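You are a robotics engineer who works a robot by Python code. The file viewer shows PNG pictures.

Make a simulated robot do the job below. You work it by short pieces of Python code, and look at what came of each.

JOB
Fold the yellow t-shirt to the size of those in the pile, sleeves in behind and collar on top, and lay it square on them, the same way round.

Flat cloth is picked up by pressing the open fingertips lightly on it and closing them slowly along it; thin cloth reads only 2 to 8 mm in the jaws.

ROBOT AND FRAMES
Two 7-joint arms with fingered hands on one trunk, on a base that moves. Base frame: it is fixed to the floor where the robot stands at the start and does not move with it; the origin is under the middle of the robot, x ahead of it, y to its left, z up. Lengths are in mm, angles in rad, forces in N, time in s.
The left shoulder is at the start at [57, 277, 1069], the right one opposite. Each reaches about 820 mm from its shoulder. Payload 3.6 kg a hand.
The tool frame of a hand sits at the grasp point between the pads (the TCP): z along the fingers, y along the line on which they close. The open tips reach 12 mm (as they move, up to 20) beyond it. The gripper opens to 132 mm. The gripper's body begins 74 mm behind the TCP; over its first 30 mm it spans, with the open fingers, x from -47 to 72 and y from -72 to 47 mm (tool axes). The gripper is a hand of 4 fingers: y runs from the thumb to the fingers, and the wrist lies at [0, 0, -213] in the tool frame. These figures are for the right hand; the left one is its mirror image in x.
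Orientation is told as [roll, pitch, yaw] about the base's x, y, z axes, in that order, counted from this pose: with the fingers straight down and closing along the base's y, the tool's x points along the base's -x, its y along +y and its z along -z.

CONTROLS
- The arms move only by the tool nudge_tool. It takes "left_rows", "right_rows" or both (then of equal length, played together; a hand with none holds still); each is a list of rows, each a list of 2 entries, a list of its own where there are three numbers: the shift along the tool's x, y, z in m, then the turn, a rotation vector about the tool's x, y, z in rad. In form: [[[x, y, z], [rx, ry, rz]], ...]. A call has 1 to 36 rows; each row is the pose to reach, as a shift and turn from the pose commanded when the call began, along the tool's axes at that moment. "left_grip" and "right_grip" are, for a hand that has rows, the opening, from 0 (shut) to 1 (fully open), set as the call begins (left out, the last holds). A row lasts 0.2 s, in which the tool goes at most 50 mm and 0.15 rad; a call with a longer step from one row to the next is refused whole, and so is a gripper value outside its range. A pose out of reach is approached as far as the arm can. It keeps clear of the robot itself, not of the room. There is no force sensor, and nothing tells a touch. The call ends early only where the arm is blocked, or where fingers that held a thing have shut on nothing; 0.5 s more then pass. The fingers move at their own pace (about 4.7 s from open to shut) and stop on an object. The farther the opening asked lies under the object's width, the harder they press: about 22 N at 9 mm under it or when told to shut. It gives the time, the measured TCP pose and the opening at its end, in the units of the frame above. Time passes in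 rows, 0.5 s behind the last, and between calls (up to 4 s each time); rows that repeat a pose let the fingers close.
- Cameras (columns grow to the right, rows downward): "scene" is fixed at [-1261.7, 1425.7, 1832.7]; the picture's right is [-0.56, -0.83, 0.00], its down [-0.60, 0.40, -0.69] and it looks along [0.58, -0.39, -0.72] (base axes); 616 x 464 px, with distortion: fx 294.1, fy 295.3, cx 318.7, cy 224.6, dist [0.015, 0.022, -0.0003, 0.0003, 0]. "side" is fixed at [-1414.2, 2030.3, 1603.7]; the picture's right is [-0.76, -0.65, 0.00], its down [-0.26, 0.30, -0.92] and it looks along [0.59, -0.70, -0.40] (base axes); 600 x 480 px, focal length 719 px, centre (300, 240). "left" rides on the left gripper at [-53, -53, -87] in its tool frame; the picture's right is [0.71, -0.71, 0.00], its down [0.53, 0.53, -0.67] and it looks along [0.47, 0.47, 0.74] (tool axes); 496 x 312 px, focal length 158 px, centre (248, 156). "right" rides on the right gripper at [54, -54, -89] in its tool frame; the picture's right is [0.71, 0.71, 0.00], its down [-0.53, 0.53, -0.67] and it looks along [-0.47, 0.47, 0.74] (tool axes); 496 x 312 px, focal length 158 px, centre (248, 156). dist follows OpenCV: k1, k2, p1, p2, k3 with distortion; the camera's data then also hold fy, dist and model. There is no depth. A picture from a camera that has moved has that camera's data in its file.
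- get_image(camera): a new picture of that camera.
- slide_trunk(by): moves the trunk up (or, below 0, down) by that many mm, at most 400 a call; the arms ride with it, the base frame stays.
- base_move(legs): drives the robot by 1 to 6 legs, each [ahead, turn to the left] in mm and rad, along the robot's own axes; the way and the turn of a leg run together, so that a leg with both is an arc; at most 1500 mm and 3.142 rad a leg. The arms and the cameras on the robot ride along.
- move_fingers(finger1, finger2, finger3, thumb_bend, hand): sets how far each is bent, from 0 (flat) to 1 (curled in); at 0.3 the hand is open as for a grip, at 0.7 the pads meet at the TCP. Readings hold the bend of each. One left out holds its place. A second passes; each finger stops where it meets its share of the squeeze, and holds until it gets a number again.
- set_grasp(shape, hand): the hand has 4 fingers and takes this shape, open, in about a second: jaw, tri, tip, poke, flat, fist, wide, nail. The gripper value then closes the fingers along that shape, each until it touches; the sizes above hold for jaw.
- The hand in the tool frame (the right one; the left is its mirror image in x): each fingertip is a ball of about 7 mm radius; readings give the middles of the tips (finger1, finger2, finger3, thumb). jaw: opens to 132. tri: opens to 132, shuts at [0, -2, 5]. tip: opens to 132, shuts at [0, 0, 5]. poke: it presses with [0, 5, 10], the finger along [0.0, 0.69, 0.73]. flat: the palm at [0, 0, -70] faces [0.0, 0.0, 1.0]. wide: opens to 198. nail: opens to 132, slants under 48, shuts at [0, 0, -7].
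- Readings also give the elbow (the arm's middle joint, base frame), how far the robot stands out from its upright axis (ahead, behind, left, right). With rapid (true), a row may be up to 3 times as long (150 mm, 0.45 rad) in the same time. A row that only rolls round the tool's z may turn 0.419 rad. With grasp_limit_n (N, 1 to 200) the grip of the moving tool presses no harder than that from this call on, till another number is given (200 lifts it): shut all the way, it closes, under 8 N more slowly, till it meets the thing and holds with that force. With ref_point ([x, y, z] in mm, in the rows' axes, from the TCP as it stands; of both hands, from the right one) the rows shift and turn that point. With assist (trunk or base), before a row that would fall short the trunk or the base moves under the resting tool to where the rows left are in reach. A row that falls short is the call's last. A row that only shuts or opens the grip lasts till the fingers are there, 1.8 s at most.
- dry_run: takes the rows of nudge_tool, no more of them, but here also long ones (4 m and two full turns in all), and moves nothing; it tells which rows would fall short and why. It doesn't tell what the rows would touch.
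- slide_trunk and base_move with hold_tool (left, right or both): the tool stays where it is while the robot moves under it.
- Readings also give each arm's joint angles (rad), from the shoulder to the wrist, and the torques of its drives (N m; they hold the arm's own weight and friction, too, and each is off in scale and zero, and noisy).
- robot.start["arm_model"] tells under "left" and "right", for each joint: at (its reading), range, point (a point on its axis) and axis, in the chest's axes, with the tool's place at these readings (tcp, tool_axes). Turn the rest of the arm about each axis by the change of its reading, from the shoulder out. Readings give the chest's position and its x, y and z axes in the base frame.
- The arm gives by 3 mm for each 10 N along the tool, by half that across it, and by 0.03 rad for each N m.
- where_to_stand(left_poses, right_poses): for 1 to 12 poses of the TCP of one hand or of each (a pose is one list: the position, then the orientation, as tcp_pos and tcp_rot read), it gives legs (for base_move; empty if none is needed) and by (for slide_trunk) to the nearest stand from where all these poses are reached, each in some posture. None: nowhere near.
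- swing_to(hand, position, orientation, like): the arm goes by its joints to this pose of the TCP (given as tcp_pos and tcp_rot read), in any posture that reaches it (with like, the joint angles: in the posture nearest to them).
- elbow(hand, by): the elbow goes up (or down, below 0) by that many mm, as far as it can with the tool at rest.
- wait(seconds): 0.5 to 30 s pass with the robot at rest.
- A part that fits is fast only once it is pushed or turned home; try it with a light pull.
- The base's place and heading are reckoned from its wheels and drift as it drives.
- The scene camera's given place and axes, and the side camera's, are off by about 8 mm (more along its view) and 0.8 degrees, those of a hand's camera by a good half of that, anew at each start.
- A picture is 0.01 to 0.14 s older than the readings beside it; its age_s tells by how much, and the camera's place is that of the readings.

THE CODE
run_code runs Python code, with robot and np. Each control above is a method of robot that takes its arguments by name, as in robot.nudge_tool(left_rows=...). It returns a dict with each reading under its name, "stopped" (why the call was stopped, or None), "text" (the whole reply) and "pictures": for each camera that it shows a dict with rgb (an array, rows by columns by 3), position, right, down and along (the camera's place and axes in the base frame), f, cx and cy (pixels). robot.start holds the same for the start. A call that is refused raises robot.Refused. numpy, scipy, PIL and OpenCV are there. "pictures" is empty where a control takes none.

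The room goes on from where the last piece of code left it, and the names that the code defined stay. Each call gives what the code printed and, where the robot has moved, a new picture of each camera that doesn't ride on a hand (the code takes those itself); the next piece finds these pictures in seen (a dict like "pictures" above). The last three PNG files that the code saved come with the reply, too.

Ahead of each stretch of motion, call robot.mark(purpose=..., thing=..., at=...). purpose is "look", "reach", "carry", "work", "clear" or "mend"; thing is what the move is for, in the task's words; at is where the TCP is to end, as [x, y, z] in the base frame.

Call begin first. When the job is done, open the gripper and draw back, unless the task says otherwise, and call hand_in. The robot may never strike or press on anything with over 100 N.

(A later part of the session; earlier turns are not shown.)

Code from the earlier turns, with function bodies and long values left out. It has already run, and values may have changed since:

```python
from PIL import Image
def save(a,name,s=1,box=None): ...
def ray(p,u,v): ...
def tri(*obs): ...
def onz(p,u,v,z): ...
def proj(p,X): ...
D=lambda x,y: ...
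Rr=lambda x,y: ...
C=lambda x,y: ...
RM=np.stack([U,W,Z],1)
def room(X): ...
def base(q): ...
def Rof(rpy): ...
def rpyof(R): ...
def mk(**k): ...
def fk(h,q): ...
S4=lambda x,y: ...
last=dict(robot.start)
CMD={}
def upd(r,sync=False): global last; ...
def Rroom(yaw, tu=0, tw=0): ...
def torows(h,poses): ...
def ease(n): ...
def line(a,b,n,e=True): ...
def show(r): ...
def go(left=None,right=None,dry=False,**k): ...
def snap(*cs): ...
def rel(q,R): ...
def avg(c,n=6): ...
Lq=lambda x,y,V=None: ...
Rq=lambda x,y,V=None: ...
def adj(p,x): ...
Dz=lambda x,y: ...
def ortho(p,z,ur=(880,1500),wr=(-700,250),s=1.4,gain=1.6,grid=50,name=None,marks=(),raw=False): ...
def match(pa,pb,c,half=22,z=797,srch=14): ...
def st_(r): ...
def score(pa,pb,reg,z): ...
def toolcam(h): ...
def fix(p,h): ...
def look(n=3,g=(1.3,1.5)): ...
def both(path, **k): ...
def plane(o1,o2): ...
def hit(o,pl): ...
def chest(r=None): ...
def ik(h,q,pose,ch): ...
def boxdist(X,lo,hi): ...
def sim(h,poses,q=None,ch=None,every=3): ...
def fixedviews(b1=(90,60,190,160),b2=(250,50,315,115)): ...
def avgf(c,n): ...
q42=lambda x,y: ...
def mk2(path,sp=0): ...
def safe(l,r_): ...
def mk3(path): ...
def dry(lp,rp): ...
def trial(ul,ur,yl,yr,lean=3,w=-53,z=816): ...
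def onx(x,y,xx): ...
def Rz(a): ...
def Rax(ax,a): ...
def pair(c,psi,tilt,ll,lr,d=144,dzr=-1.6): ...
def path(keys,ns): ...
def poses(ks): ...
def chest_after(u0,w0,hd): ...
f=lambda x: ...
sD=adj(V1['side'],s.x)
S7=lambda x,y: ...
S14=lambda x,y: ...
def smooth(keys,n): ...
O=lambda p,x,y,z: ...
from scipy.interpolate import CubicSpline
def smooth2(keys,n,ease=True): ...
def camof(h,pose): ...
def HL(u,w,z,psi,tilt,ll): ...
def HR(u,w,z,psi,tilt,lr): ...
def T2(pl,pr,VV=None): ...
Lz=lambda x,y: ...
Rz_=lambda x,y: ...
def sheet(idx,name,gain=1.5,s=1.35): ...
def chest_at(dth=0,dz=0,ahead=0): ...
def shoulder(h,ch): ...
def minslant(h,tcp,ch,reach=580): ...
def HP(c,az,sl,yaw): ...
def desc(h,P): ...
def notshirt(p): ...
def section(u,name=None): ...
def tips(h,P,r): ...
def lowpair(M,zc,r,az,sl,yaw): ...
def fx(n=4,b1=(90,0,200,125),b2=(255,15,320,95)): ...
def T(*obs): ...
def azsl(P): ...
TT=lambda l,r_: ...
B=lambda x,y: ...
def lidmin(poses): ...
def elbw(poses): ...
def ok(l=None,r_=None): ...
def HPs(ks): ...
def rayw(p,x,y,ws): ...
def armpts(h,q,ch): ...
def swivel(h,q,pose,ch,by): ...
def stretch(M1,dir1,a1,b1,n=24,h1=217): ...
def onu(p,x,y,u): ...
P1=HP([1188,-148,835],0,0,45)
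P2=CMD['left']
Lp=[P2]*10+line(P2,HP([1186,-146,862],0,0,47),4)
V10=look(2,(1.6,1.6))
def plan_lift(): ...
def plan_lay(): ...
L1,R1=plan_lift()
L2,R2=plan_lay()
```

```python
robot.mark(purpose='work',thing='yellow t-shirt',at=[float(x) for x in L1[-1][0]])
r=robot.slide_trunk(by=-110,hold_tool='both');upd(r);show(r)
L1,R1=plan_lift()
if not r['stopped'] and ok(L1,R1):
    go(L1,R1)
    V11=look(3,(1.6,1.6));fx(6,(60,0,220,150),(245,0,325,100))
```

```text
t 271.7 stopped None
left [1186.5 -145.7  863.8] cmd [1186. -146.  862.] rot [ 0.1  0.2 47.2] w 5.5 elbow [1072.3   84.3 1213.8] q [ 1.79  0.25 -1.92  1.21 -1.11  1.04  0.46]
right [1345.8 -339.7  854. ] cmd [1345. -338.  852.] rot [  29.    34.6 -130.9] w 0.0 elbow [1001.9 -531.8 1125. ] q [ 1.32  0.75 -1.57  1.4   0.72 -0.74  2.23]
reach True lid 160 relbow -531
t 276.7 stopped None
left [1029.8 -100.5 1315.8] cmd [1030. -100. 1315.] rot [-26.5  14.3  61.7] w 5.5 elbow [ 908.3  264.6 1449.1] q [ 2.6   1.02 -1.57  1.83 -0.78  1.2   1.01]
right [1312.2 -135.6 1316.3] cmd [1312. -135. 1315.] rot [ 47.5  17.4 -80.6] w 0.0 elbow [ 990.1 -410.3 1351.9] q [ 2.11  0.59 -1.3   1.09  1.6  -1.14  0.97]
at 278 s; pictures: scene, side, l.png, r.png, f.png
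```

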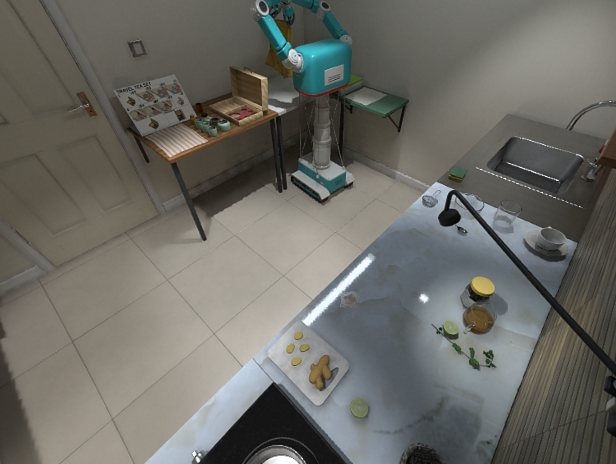

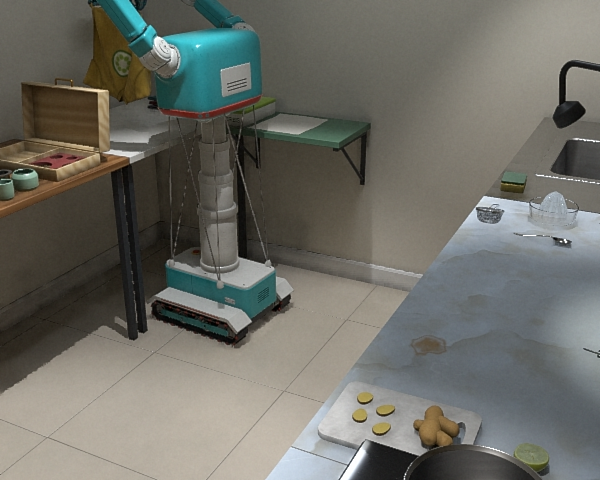

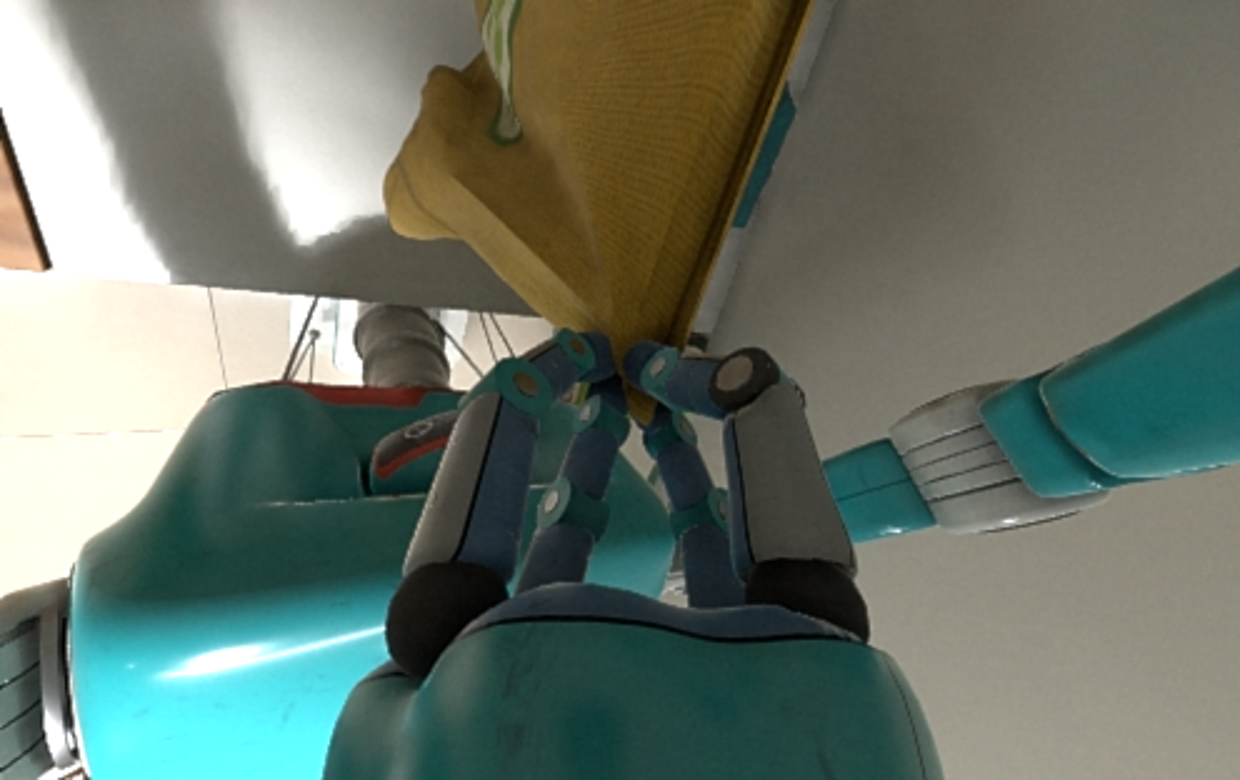

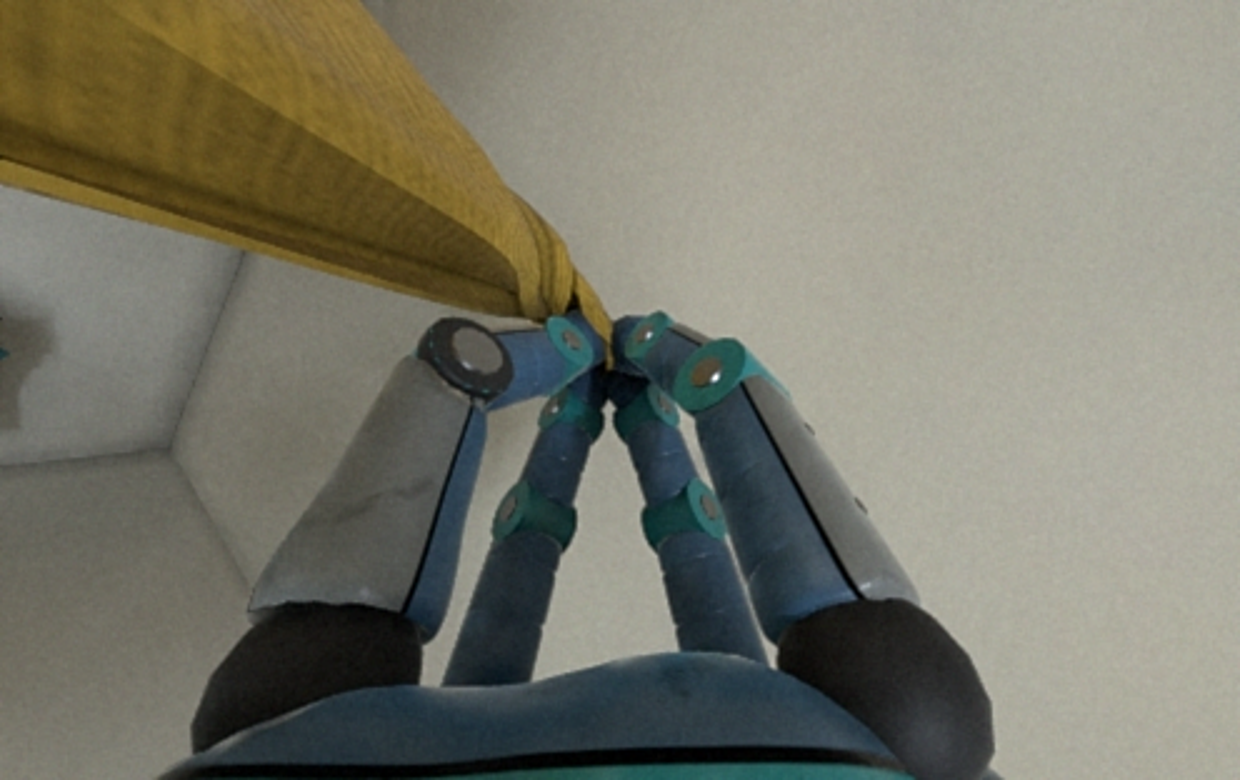

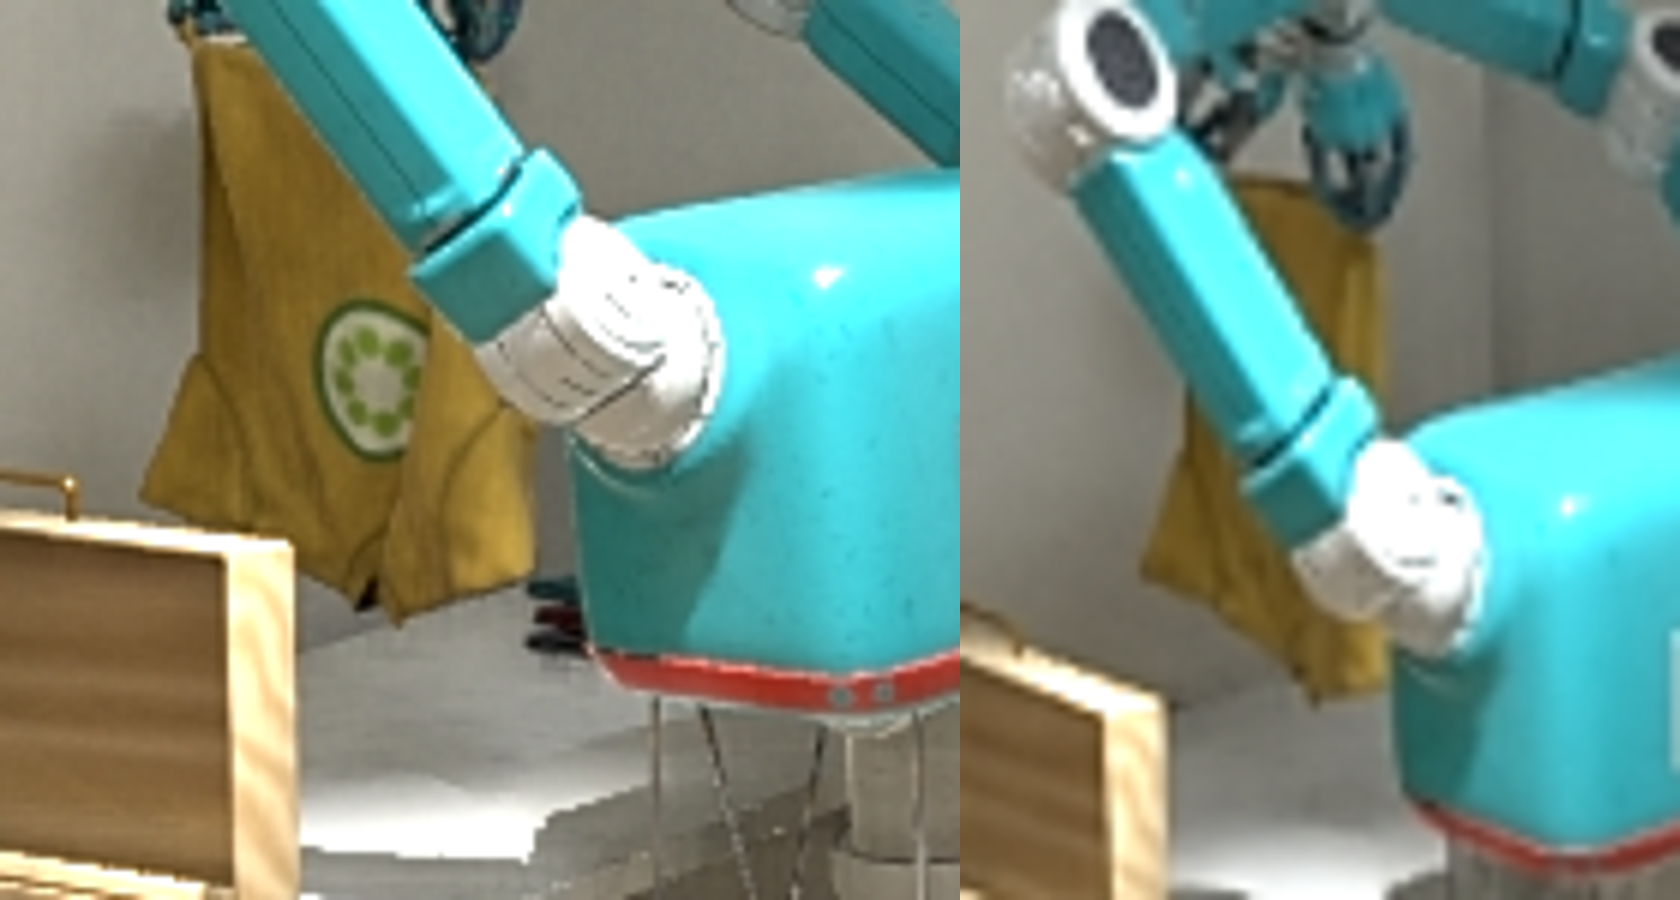

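```python
q=fix(avg('right',10),'right')
Image.fromarray(np.clip(q['rgb']*2.4,0,255).astype(np.uint8)).crop((150,40,280,170)).resize((1040,1040),Image.LANCZOS).save('r.png')
desc('right',CMD['right']);print(RM.T@q['right'],RM.T@q['down'],RM.T@q['along'])
a=np.mean([robot.get_image(camera='side')['pictures']['side']['rgb'] for _ in range(12)],0)
Image.fromarray(np.clip(a*2.2,0,255).astype(np.uint8)).crop((75,0,165,112)).resize((900,1120),Image.LANCZOS).save('f.png')
def onw(p,x,y,w):
    c,d=ray(p,x,y);c=room(c);d=RM.T@d;return (c+d*(w-c[1])/d[1]).round()
for n,(x,y) in dict(farcuff=(140,495),farpit=(198,352),neck1=(357,608),neck2=(400,626),nearsh=(530,575)).items():print(n,onw(sD,60+x/6,y/6,-118))
```

```text
right z [ 0.69  0.32 -0.64] cam [1204. -107. 1350.] wrist [1164. -204. 1452.] tips30 [[1311.0, -105.0, 1321.0], [1336.0, -136.0, 1333.0], [1320.0, -162.0, 1303.0], [1294.0, -130.0, 1291.0]]
[0.39212933 0.58715856 0.70817835] [-0.02104706 -0.76390187  0.64500888] [ 0.9196399  -0.2678867  -0.28727233]
farcuff [1398. -118.  976.]
farpit [1327. -118. 1085.]
neck1 [1204. -118.  912.]
neck2 [1166. -118.  902.]
nearsh [1045. -118.  951.]
at 279 s; pictures: r.png, f.png
```

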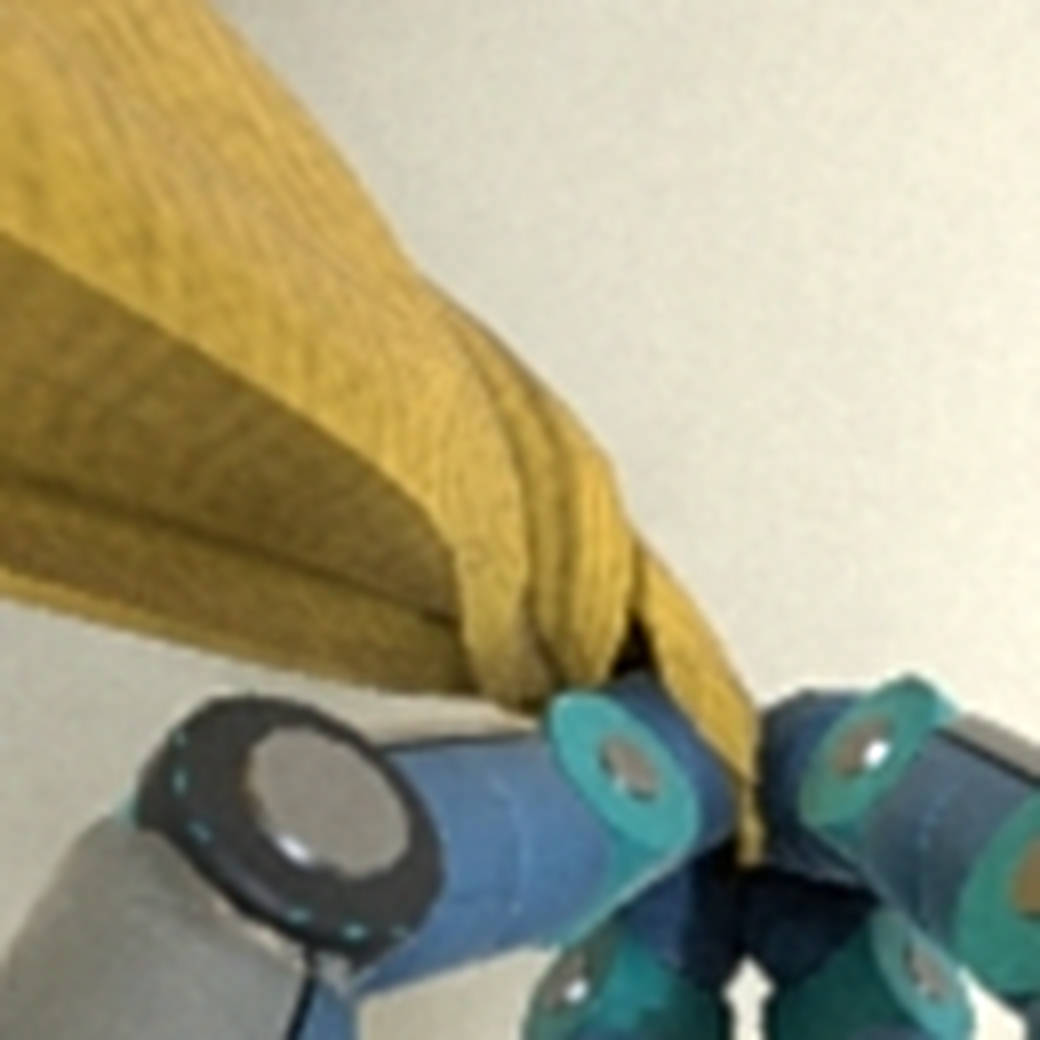

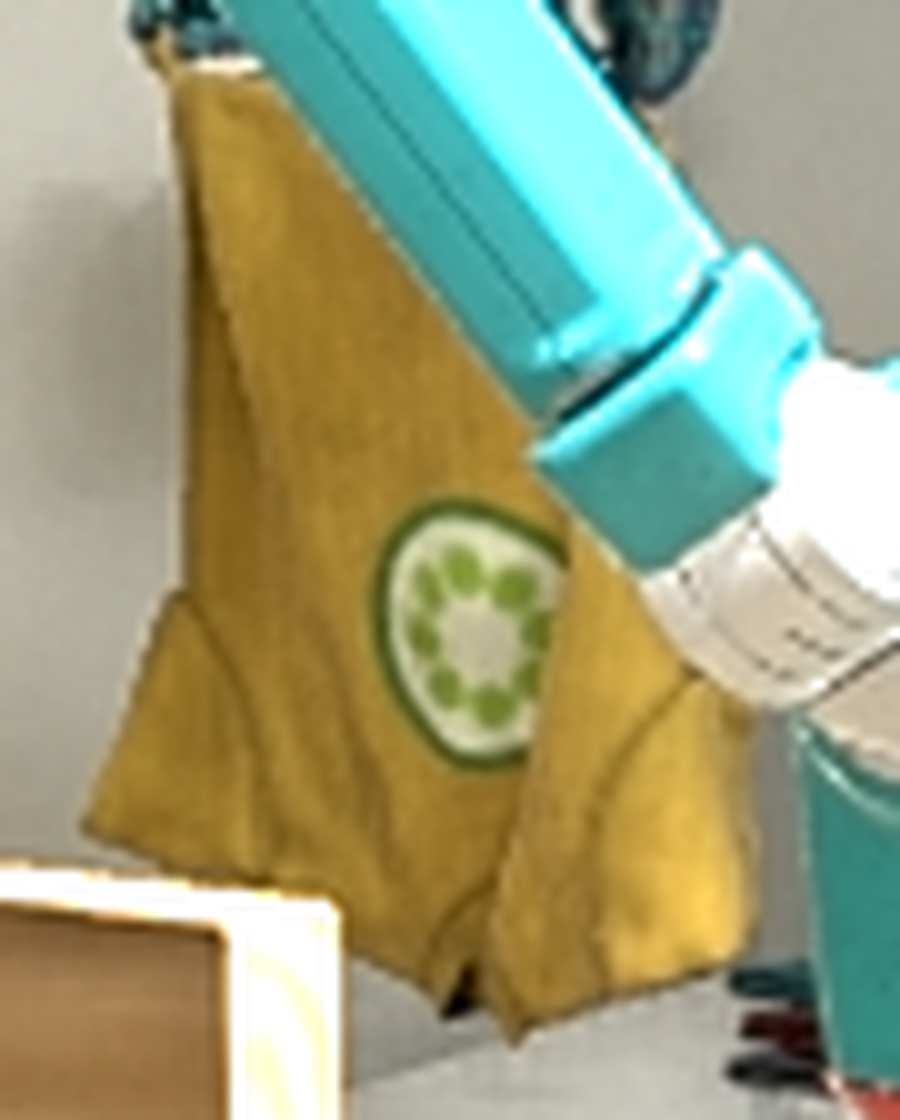

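```python
def plan_lay():
    kl=[[1030,-100,1315,-55,30,65],[1012,-250,1300,-62,34,68],[1001,-362,1250,-68,38,72],[1000,-335,1190,-68,32,74],[1000,-225,1095,-65,22,77],[1000,-75,965,-60,10,80],[1000,62,832,-50,0,82]]
    kr=[[1312,-135,1315,25,50,-88],[1304,-255,1300,15,48,-125],[1297,-362,1250,8,46,-160],[1296,-335,1190,10,42,-168],[1296,-225,1095,20,40,-165],[1296,-75,965,32,44,-155],[1296,62,832,40,52,-146]]
    from scipy.interpolate import CubicSpline
    ts=np.array([0,.2,.38,.48,.63,.82,1]);t=np.arange(1,37)/36;t=0.55*t+0.45*(3*t*t-2*t**3)
    return HPs(CubicSpline(ts,kl,bc_type='natural')(t)),HPs(CubicSpline(ts,kr,bc_type='natural')(t))
L2,R2=plan_lay()
print([round(np.linalg.norm(a[0]-b[0])) for a,b in zip(L2,R2)][::3])
sim('left',L2,every=4);sim('right',R2,every=4);print(ok(L2,R2))
print(max(np.linalg.norm(a[0]-b[0]) for a,b in zip(L2[:-1],L2[1:])))
```

```text
[285, 287, 290, 293, 296, 296, 296, 296, 296, 296, 296, 296]
left 3 q [ 2.61  0.88 -1.57  1.76 -0.78  1.12  1.09] minmargin 0.36 j1 err 0.000 elbow [ 916.  221. 1458.] wrist [ 964.  -62. 1494.] lid 379
left 7 q [ 2.62  0.67 -1.57  1.62 -0.79  1.03  1.18] minmargin 0.35 j1 err 0.000 elbow [ 920.  156. 1461.] wrist [ 958. -131. 1480.] lid 392
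left 11 q [ 2.62  0.42 -1.58  1.43 -0.81  0.88  1.28] minmargin 0.35 j1 err 0.000 elbow [ 921.   78. 1447.] wrist [ 952. -210. 1449.] lid 404
left 15 q [ 2.58  0.3  -1.63  1.43 -0.82  0.79  1.37] minmargin 0.38 j1 err 0.000 elbow [ 928.   44. 1429.] wrist [ 955. -242. 1394.] lid 403
left 19 q [ 2.56  0.41 -1.75  1.76 -0.86  0.7   1.47] minmargin 0.41 j1 err 0.000 elbow [ 941.   78. 1434.] wrist [ 963. -190. 1326.] lid 391
left 23 q [ 2.54  0.51 -1.95  2.1  -0.98  0.54  1.56] minmargin 0.41 j4 err 0.000 elbow [ 951.  111. 1436.] wrist [ 972. -112. 1252.] lid 360
left 27 q [ 2.53  0.45 -2.24  2.3  -1.19  0.31  1.68] minmargin 0.22 j4 err 0.000 elbow [ 961.  100. 1425.] wrist [ 982.  -42. 1174.] lid 297
left 31 q [ 2.6  -0.   -2.68  2.35 -1.28 -0.27  1.78] minmargin -0.11 j3 err 0.000 elbow [ 929.  -21. 1382.] wrist [ 991.   16. 1102.] lid 230
left 35 q [ 2.39 -0.2  -2.9   2.33 -1.09 -0.47  1.56] minmargin -0.33 j3 err 0.000 elbow [ 959.  -53. 1308.] wrist [1000.   62. 1045.] lid 183
right 3 q [ 2.09  0.69 -1.31  1.2   1.58 -1.16  1.2 ] minmargin 0.85 j6 err 0.000 elbow [ 985. -443. 1352.] wrist [1159. -235. 1451.] lid 523
right 7 q [ 2.06  0.84 -1.34  1.33  1.56 -1.18  1.5 ] minmargin 0.82 j6 err 0.000 elbow [ 971. -488. 1350.] wrist [1153. -284. 1445.] lid 569
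right 11 q [ 2.    1.04 -1.36  1.48  1.54 -1.18  1.87] minmargin 0.83 j6 err 0.000 elbow [ 945. -547. 1336.] wrist [1145. -357. 1424.] lid 636
right 15 q [ 1.91  1.1  -1.39  1.58  1.5  -1.15  2.22] minmargin 0.78 j7 err 0.000 elbow [ 941. -569. 1315.] wrist [1150. -378. 1374.] lid 639
right 19 q [ 1.83  0.93 -1.44  1.62  1.42 -1.06  2.47] minmargin 0.53 j7 err 0.000 elbow [ 980. -535. 1288.] wrist [1164. -311. 1297.] lid 544
right 23 q [ 1.74  0.67 -1.49  1.56  1.25 -0.92  2.6 ] minmargin 0.40 j7 err 0.000 elbow [1022. -474. 1244.] wrist [1170. -227. 1210.] lid 435
right 27 q [ 1.63  0.4  -1.54  1.38  1.04 -0.77  2.68] minmargin 0.32 j7 err 0.000 elbow [1042. -404. 1185.] wrist [1170. -153. 1117.] lid 346
right 31 q [ 1.51  0.11 -1.59  1.07  0.87 -0.6   2.68] minmargin 0.32 j7 err 0.000 elbow [1034. -331. 1122.] wrist [1169.  -91. 1031.] lid 274
right 35 q [ 1.41 -0.2  -1.64  0.58  0.94 -0.37  2.49] minmargin 0.21 j2 err 0.000 elbow [ 995. -252. 1071.] wrist [1167.  -46.  963.] lid 220
right hand would fall short: row 36 (row 36: the arm would meet the robot's body; short by 18.0 mm and 0.017 rad; the last pose is in reach with the trunk moved by -100.0 mm; with assist the robot looks for a place from which the rows are in reach)
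left fingertips at the last pose, as now bent (base frame): [[954.0, 314.0, 827.0], [953.0, 303.0, 824.0], [956.0, 294.0, 826.0], [965.0, 304.0, 830.0]]
right fingertips at the last pose, as now bent (base frame): [[1250.0, 381.0, 832.0], [1252.0, 377
reach False lid 183 relbow -570
False
34.51298132345742
at 279 s; pictures: scene, side
```

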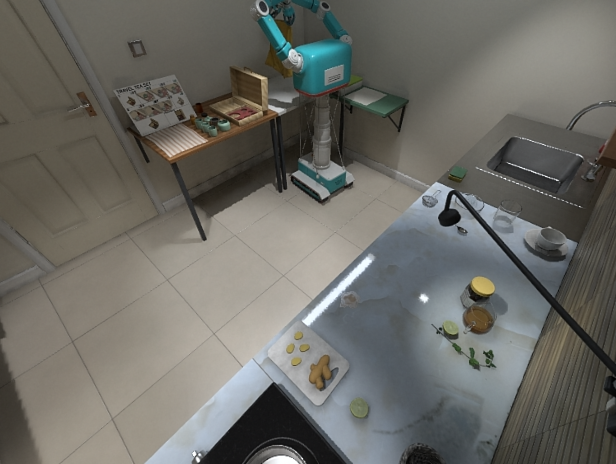

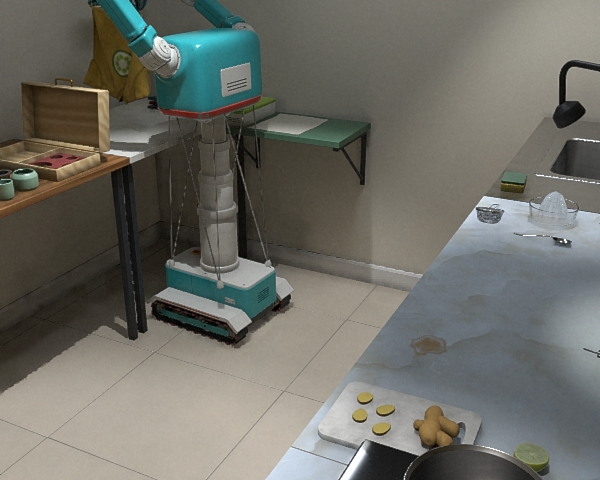

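```python
def plan_lay():
    kl=[[1030,-100,1315,-55,30,65],[1012,-250,1300,-62,34,68],[1001,-368,1250,-68,38,72],[1000,-342,1190,-68,32,74],[1000,-235,1095,-65,20,77],[1000,-88,965,-60,6,80],[1000,48,830,-60,-8,82]]
    kr=[[1312,-135,1315,25,50,-88],[1304,-255,1300,15,48,-125],[1297,-368,1250,8,46,-160],[1296,-342,1190,10,42,-168],[1296,-235,1095,22,40,-165],[1296,-88,965,38,46,-153],[1296,48,830,50,55,-140]]
    ts=np.array([0,.2,.38,.48,.63,.82,1]);t=np.arange(1,37)/36;t=0.55*t+0.45*(3*t*t-2*t**3)
    return HPs(CubicSpline(ts,kl,bc_type='natural')(t)),HPs(CubicSpline(ts,kr,bc_type='natural')(t))
from scipy.interpolate import CubicSpline
L2,R2=plan_lay()
if ok(L2,R2):
    robot.mark(purpose='carry',thing='yellow t-shirt',at=[float(x) for x in L2[-1][0]])
    go(L2[:28],R2[:28])
    V12=look(3,(1.6,1.6));fx(4,(60,20,220,170),(245,20,325,120))
    sim('left',L2[28:],every=4)
```

```text
reach True lid 193 relbow -574
t 285.1 stopped None
left [1000.9  -88.6  965.3] cmd [1000.   -87.2  964.3] rot [-3.9  4.9 79.8] w 5.9 elbow [ 976.8  101.  1412.8] q [ 2.46  0.46 -2.14  2.21 -1.06  0.47  1.57]
right [1297.1  -88.3  964.4] cmd [1296.   -87.2  964.3] rot [ -11.1   45.1 -157.4] w 0.0 elbow [1039.5 -430.  1177.8] q [ 1.58  0.47 -1.51  1.42  1.05 -0.69  2.6 ]
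left 3 q [ 2.35  0.33 -2.4   2.26 -1.23  0.31  1.64] minmargin 0.17 j3 err 0.000 elbow [1003.   76. 1376.] wrist [1004.  -16. 1101.] lid 254
left 7 q [ 2.24  0.19 -2.6   2.22 -1.37  0.17  1.71] minmargin -0.04 j3 err 0.000 elbow [1023.   48. 1329.] wrist [1015.   22. 1041.] lid 206
at 286 s; pictures: scene, side, l.png, r.png, f.png
```

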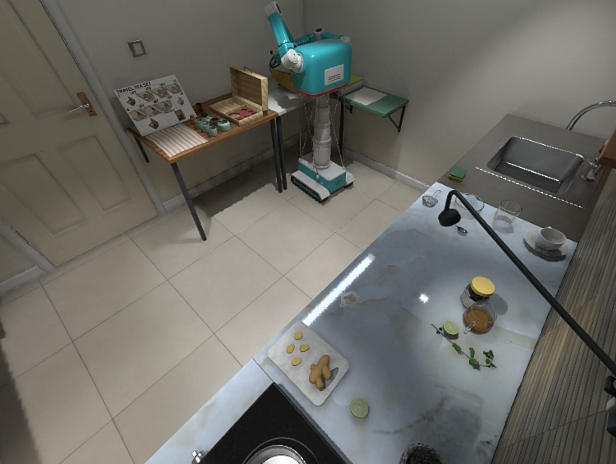

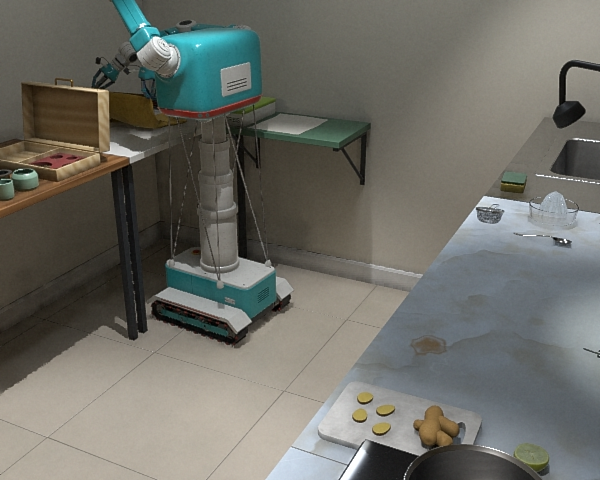

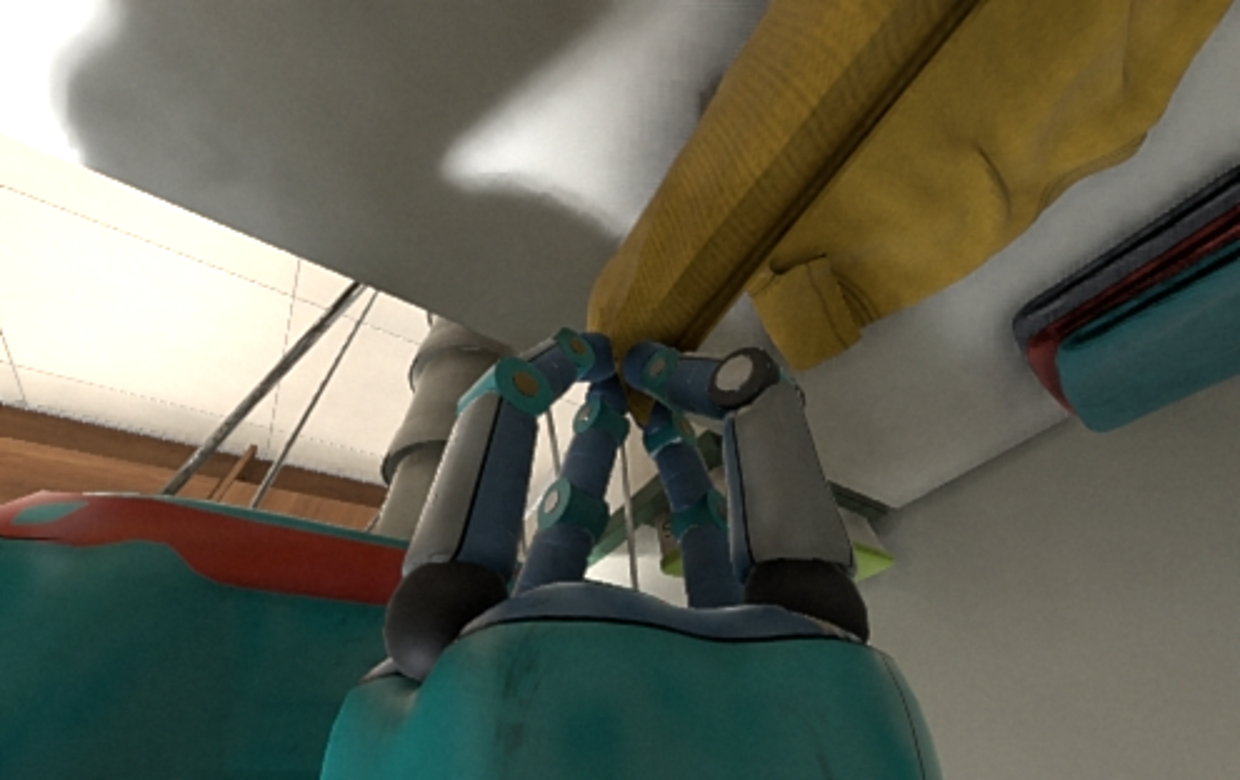

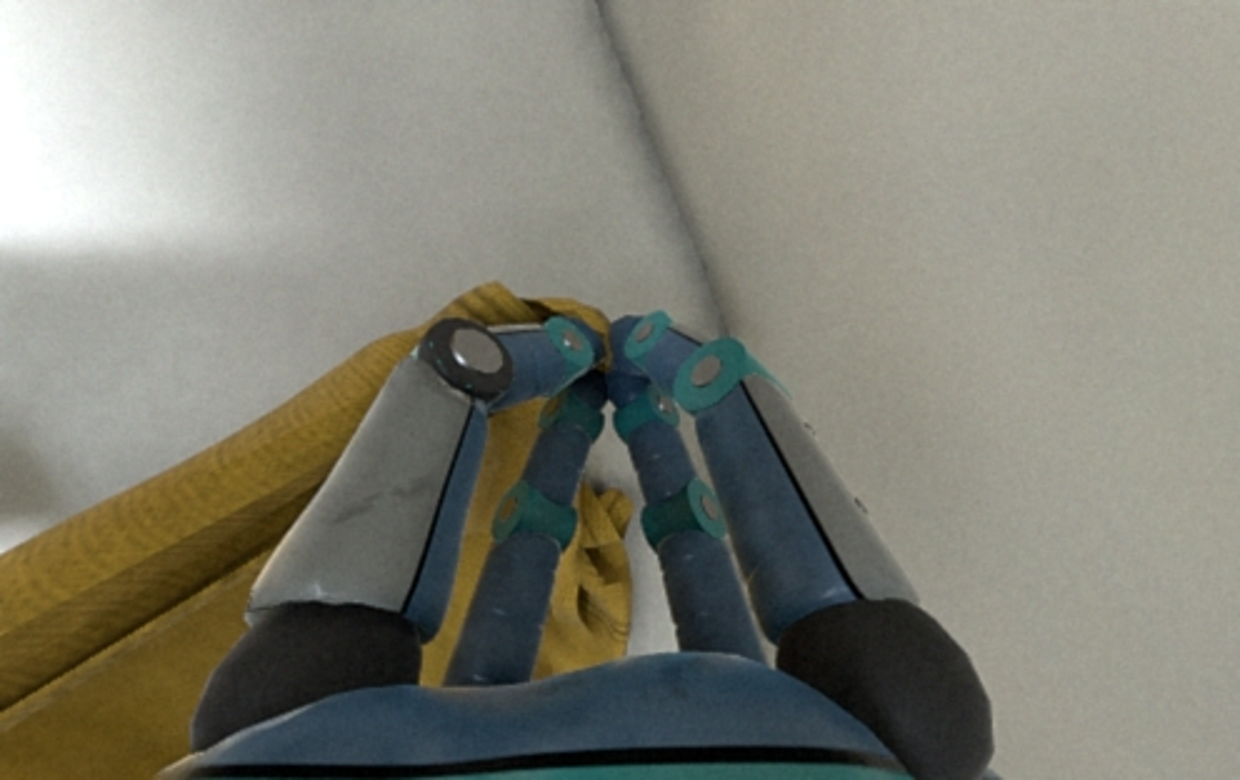

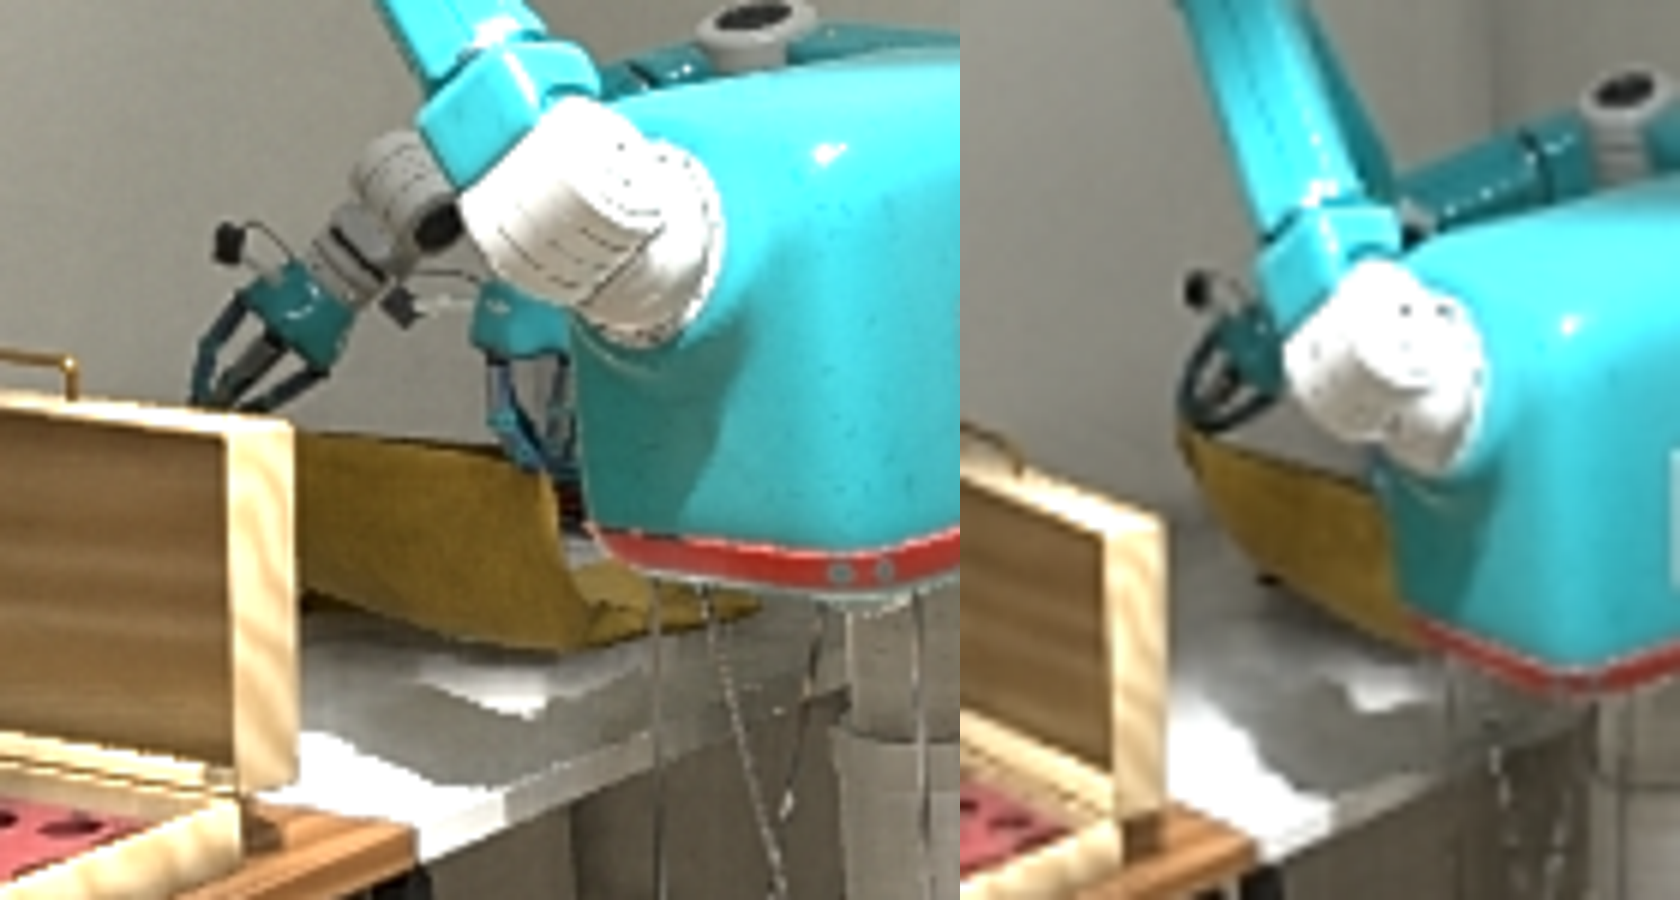

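```python
show(last)
ortho(V12['left'],803,(880,1480),(-500,100),1.6,1.7,50,'o.png')
print(ok(L2[28:],R2[28:]))
```

```text
t 285.1 stopped None
left [1000.9  -88.6  965.3] cmd [1000.   -87.2  964.3] rot [-3.9  4.9 79.8] w 5.9 elbow [ 976.8  101.  1412.8] q [ 2.46  0.46 -2.14  2.21 -1.06  0.47  1.57]
right [1297.1  -88.3  964.4] cmd [1296.   -87.2  964.3] rot [ -11.1   45.1 -157.4] w 0.0 elbow [1039.5 -430.  1177.8] q [ 1.58  0.47 -1.51  1.42  1.05 -0.69  2.6 ]
reach True lid 194 relbow -413
True
at 286 s; pictures: scene, side, o.png
```

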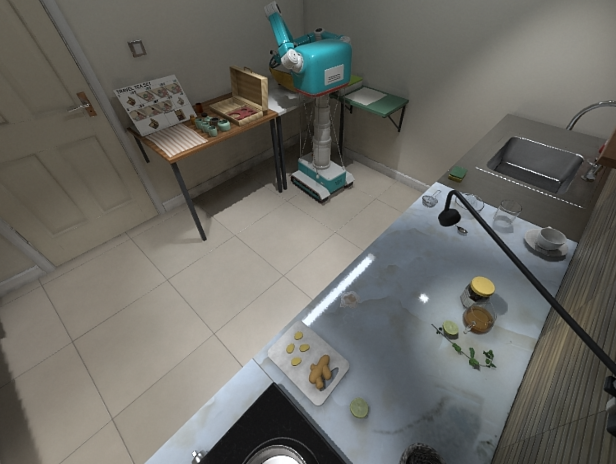

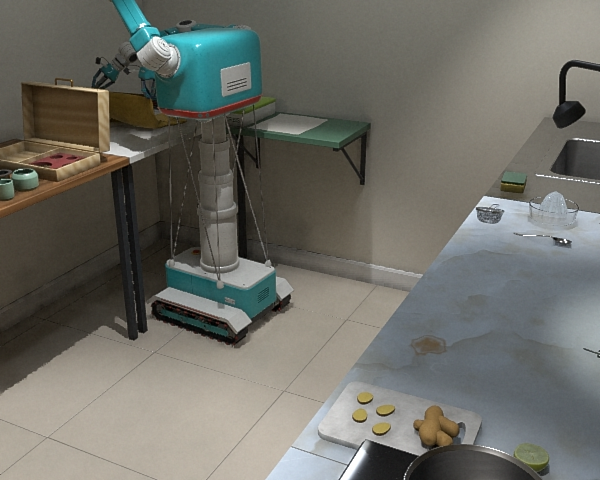

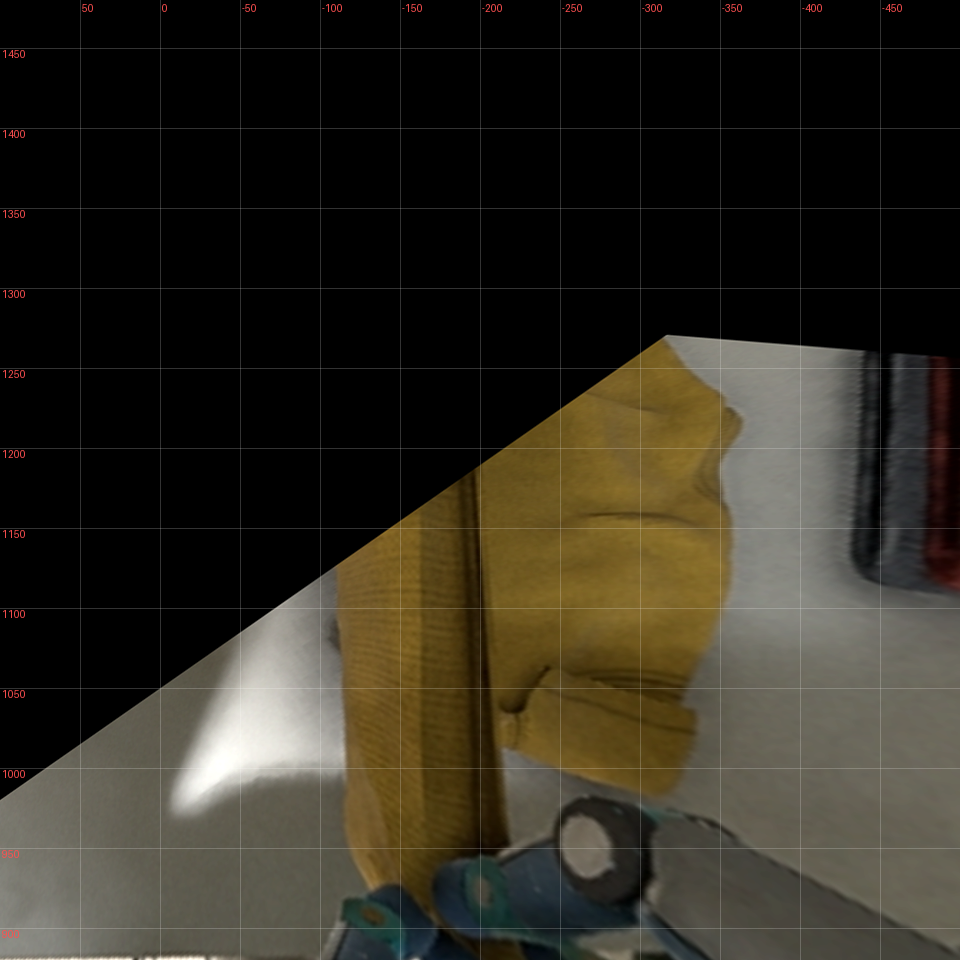

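```python
kl=smooth([[1000,-87.2,964.3,-60,6,80],[1000,-5,890,-60,-2,81],[1000,68,828,-60,-10,82]],10)
kr=smooth([[1296,-87.2,964.3,38,46,-153],[1296,-5,892,48,52,-145],[1295,66,833,56,58,-136]],10)
Lp,Rp=HPs(kl),HPs(kr);sim('left',Lp,every=5);sim('right',Rp,every=5)
s_=1;print([ (room(Rp[-1][0]+Rp[-1][1]@np.array(v,float))).round() for v in ([45,0,-35],[0,45,-35],[-45,0,-35],[0,-45,-35],[-50,50,-80])])
if ok(Lp,Rp):
    go(Lp,Rp)
    V13=look(3,(1.6,1.6));fx(4,(60,20,220,170),(245,20,325,120))
```

```text
left 4 q [ 2.36  0.35 -2.41  2.27 -1.24  0.3   1.63] minmargin 0.16 j3 err 0.000 elbow [1002.   79. 1378.] wrist [1004.  -12. 1103.] lid 251
left 9 q [ 2.2   0.24 -2.62  2.23 -1.37  0.21  1.67] minmargin -0.06 j3 err 0.000 elbow [1031.   63. 1326.] wrist [1019.   36. 1038.] lid 188
right 4 q [ 1.45  0.2  -1.55  1.1   0.99 -0.42  2.48] minmargin 0.52 j7 err 0.000 elbow [1036. -362. 1114.] wrist [1184. -130. 1023.] lid 293
right 9 q [ 1.28 -0.19 -1.34  0.45  1.82 -0.27  1.18] minmargin 0.21 j2 err 0.000 elbow [ 989. -261. 1046.] wrist [1194.  -84.  946.] lid 231
[array([1299.,   56.,  889.]), array([1312.,   13.,  844.]), array([1258.,   27.,  814.]), array([1245.,   70.,  860.]), array([1271.,  -38.,  825.])]
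right hand would fall short: row 10 (row 10: the arm would meet the robot's body; short by 7.0 mm and 0.017 rad; the last pose is in reach with the trunk moved by -100.0 mm; with assist the robot looks for a place from which the rows are in reach)
left fingertips at the last pose, as now bent (base frame): [[952.0, 320.0, 824.0], [950.0, 309.0, 820.0], [954.0, 301.0, 820.0], [963.0, 310.0, 825.0]]
right fingertips at the last pose, as now bent (base frame): [[1247.0, 385.0, 835.0], [1249.0, 382.
reach False lid 188 relbow -426
at 286 s; pictures: scene, side
```

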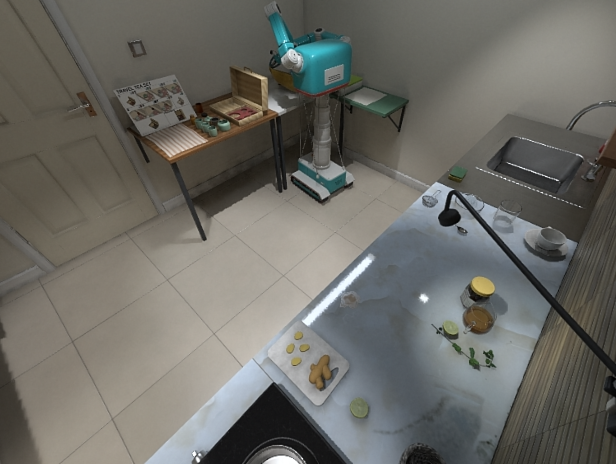

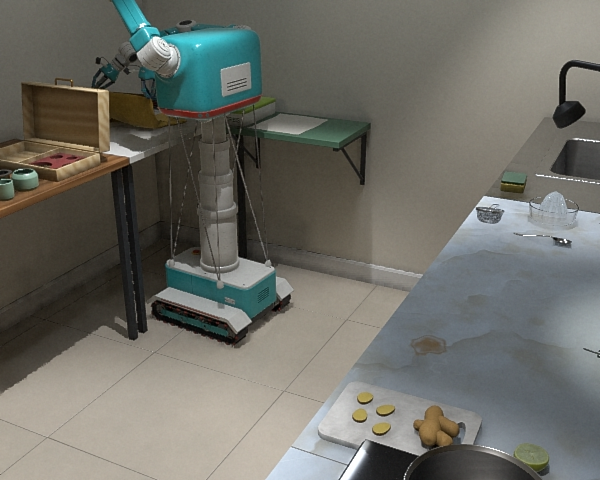

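```python
r=robot.slide_trunk(by=-50,hold_tool='both');upd(r);show(r)
kl=smooth([[1000,-87.2,964.3,-60,6,80],[1000,-5,890,-60,-2,81],[1000,68,828,-60,-10,82]],10)
kr=smooth([[1296,-87.2,964.3,38,46,-153],[1296,-5,895,47,51,-147],[1295,66,838,54,55,-142]],10)
Lp,Rp=HPs(kl),HPs(kr);sim('left',Lp,every=5);sim('right',Rp,every=5)
if ok(Lp,Rp):
    go(Lp,Rp)
    V13=look(3,(1.6,1.6));ortho(V13['left'],803,(880,1480),(-500,150),1.6,1.7,50,'o.png')
```

```text
t 287.1 stopped None
left [1001.2  -88.3  965.8] cmd [1000.   -87.2  964.3] rot [-4.   4.9 79.9] w 5.9 elbow [ 967.6  138.4 1381. ] q [ 2.52  0.59 -2.05  2.22 -0.92  0.63  1.47]
right [1296.8  -87.9  964.8] cmd [1296.   -87.2  964.3] rot [ -11.2   45.2 -157.4] w 0.0 elbow [1041.6 -435.8 1161.1] q [ 1.69  0.52 -1.49  1.47  1.16 -0.74  2.58]
left 4 q [ 2.43  0.54 -2.29  2.32 -1.11  0.5   1.5 ] minmargin 0.19 j4 err 0.000 elbow [ 995.  132. 1354.] wrist [1004.  -12. 1103.] lid 234
left 9 q [ 2.3   0.46 -2.51  2.32 -1.27  0.41  1.53] minmargin 0.05 j3 err 0.000 elbow [1026.  119. 1315.] wrist [1019.   36. 1038.] lid 188
right 4 q [ 1.57  0.27 -1.52  1.22  1.05 -0.53  2.53] minmargin 0.48 j7 err 0.000 elbow [1046. -372. 1099.] wrist [1183. -126. 1029.] lid 292
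right 9 q [ 1.49 -0.02 -1.56  0.79  1.35 -0.31  2.12] minmargin 0.38 j2 err 0.000 elbow [1025. -294. 1049.] wrist [1192.  -75.  960.] lid 228
reach True lid 159 relbow -431
t 289.7 stopped None
left [1001.5   66.8  829. ] cmd [1000.   68.  828.] rot [ 6.2 -7.8 81.5] w 5.9 elbow [1036.6  151.  1305. ] q [ 2.24  0.56 -2.43  2.33 -1.36  0.53  1.59]
right [1296.8   65.   838.4] cmd [1295.   66.  838.] rot [ -21.2   52.  -152.4] w 0.0 elbow [1025.9 -295.7 1049. ] q [ 1.48 -0.01 -1.54  0.8   1.32 -0.32  2.13]
at 290 s; pictures: scene, side, l.png, r.png, o.png
```

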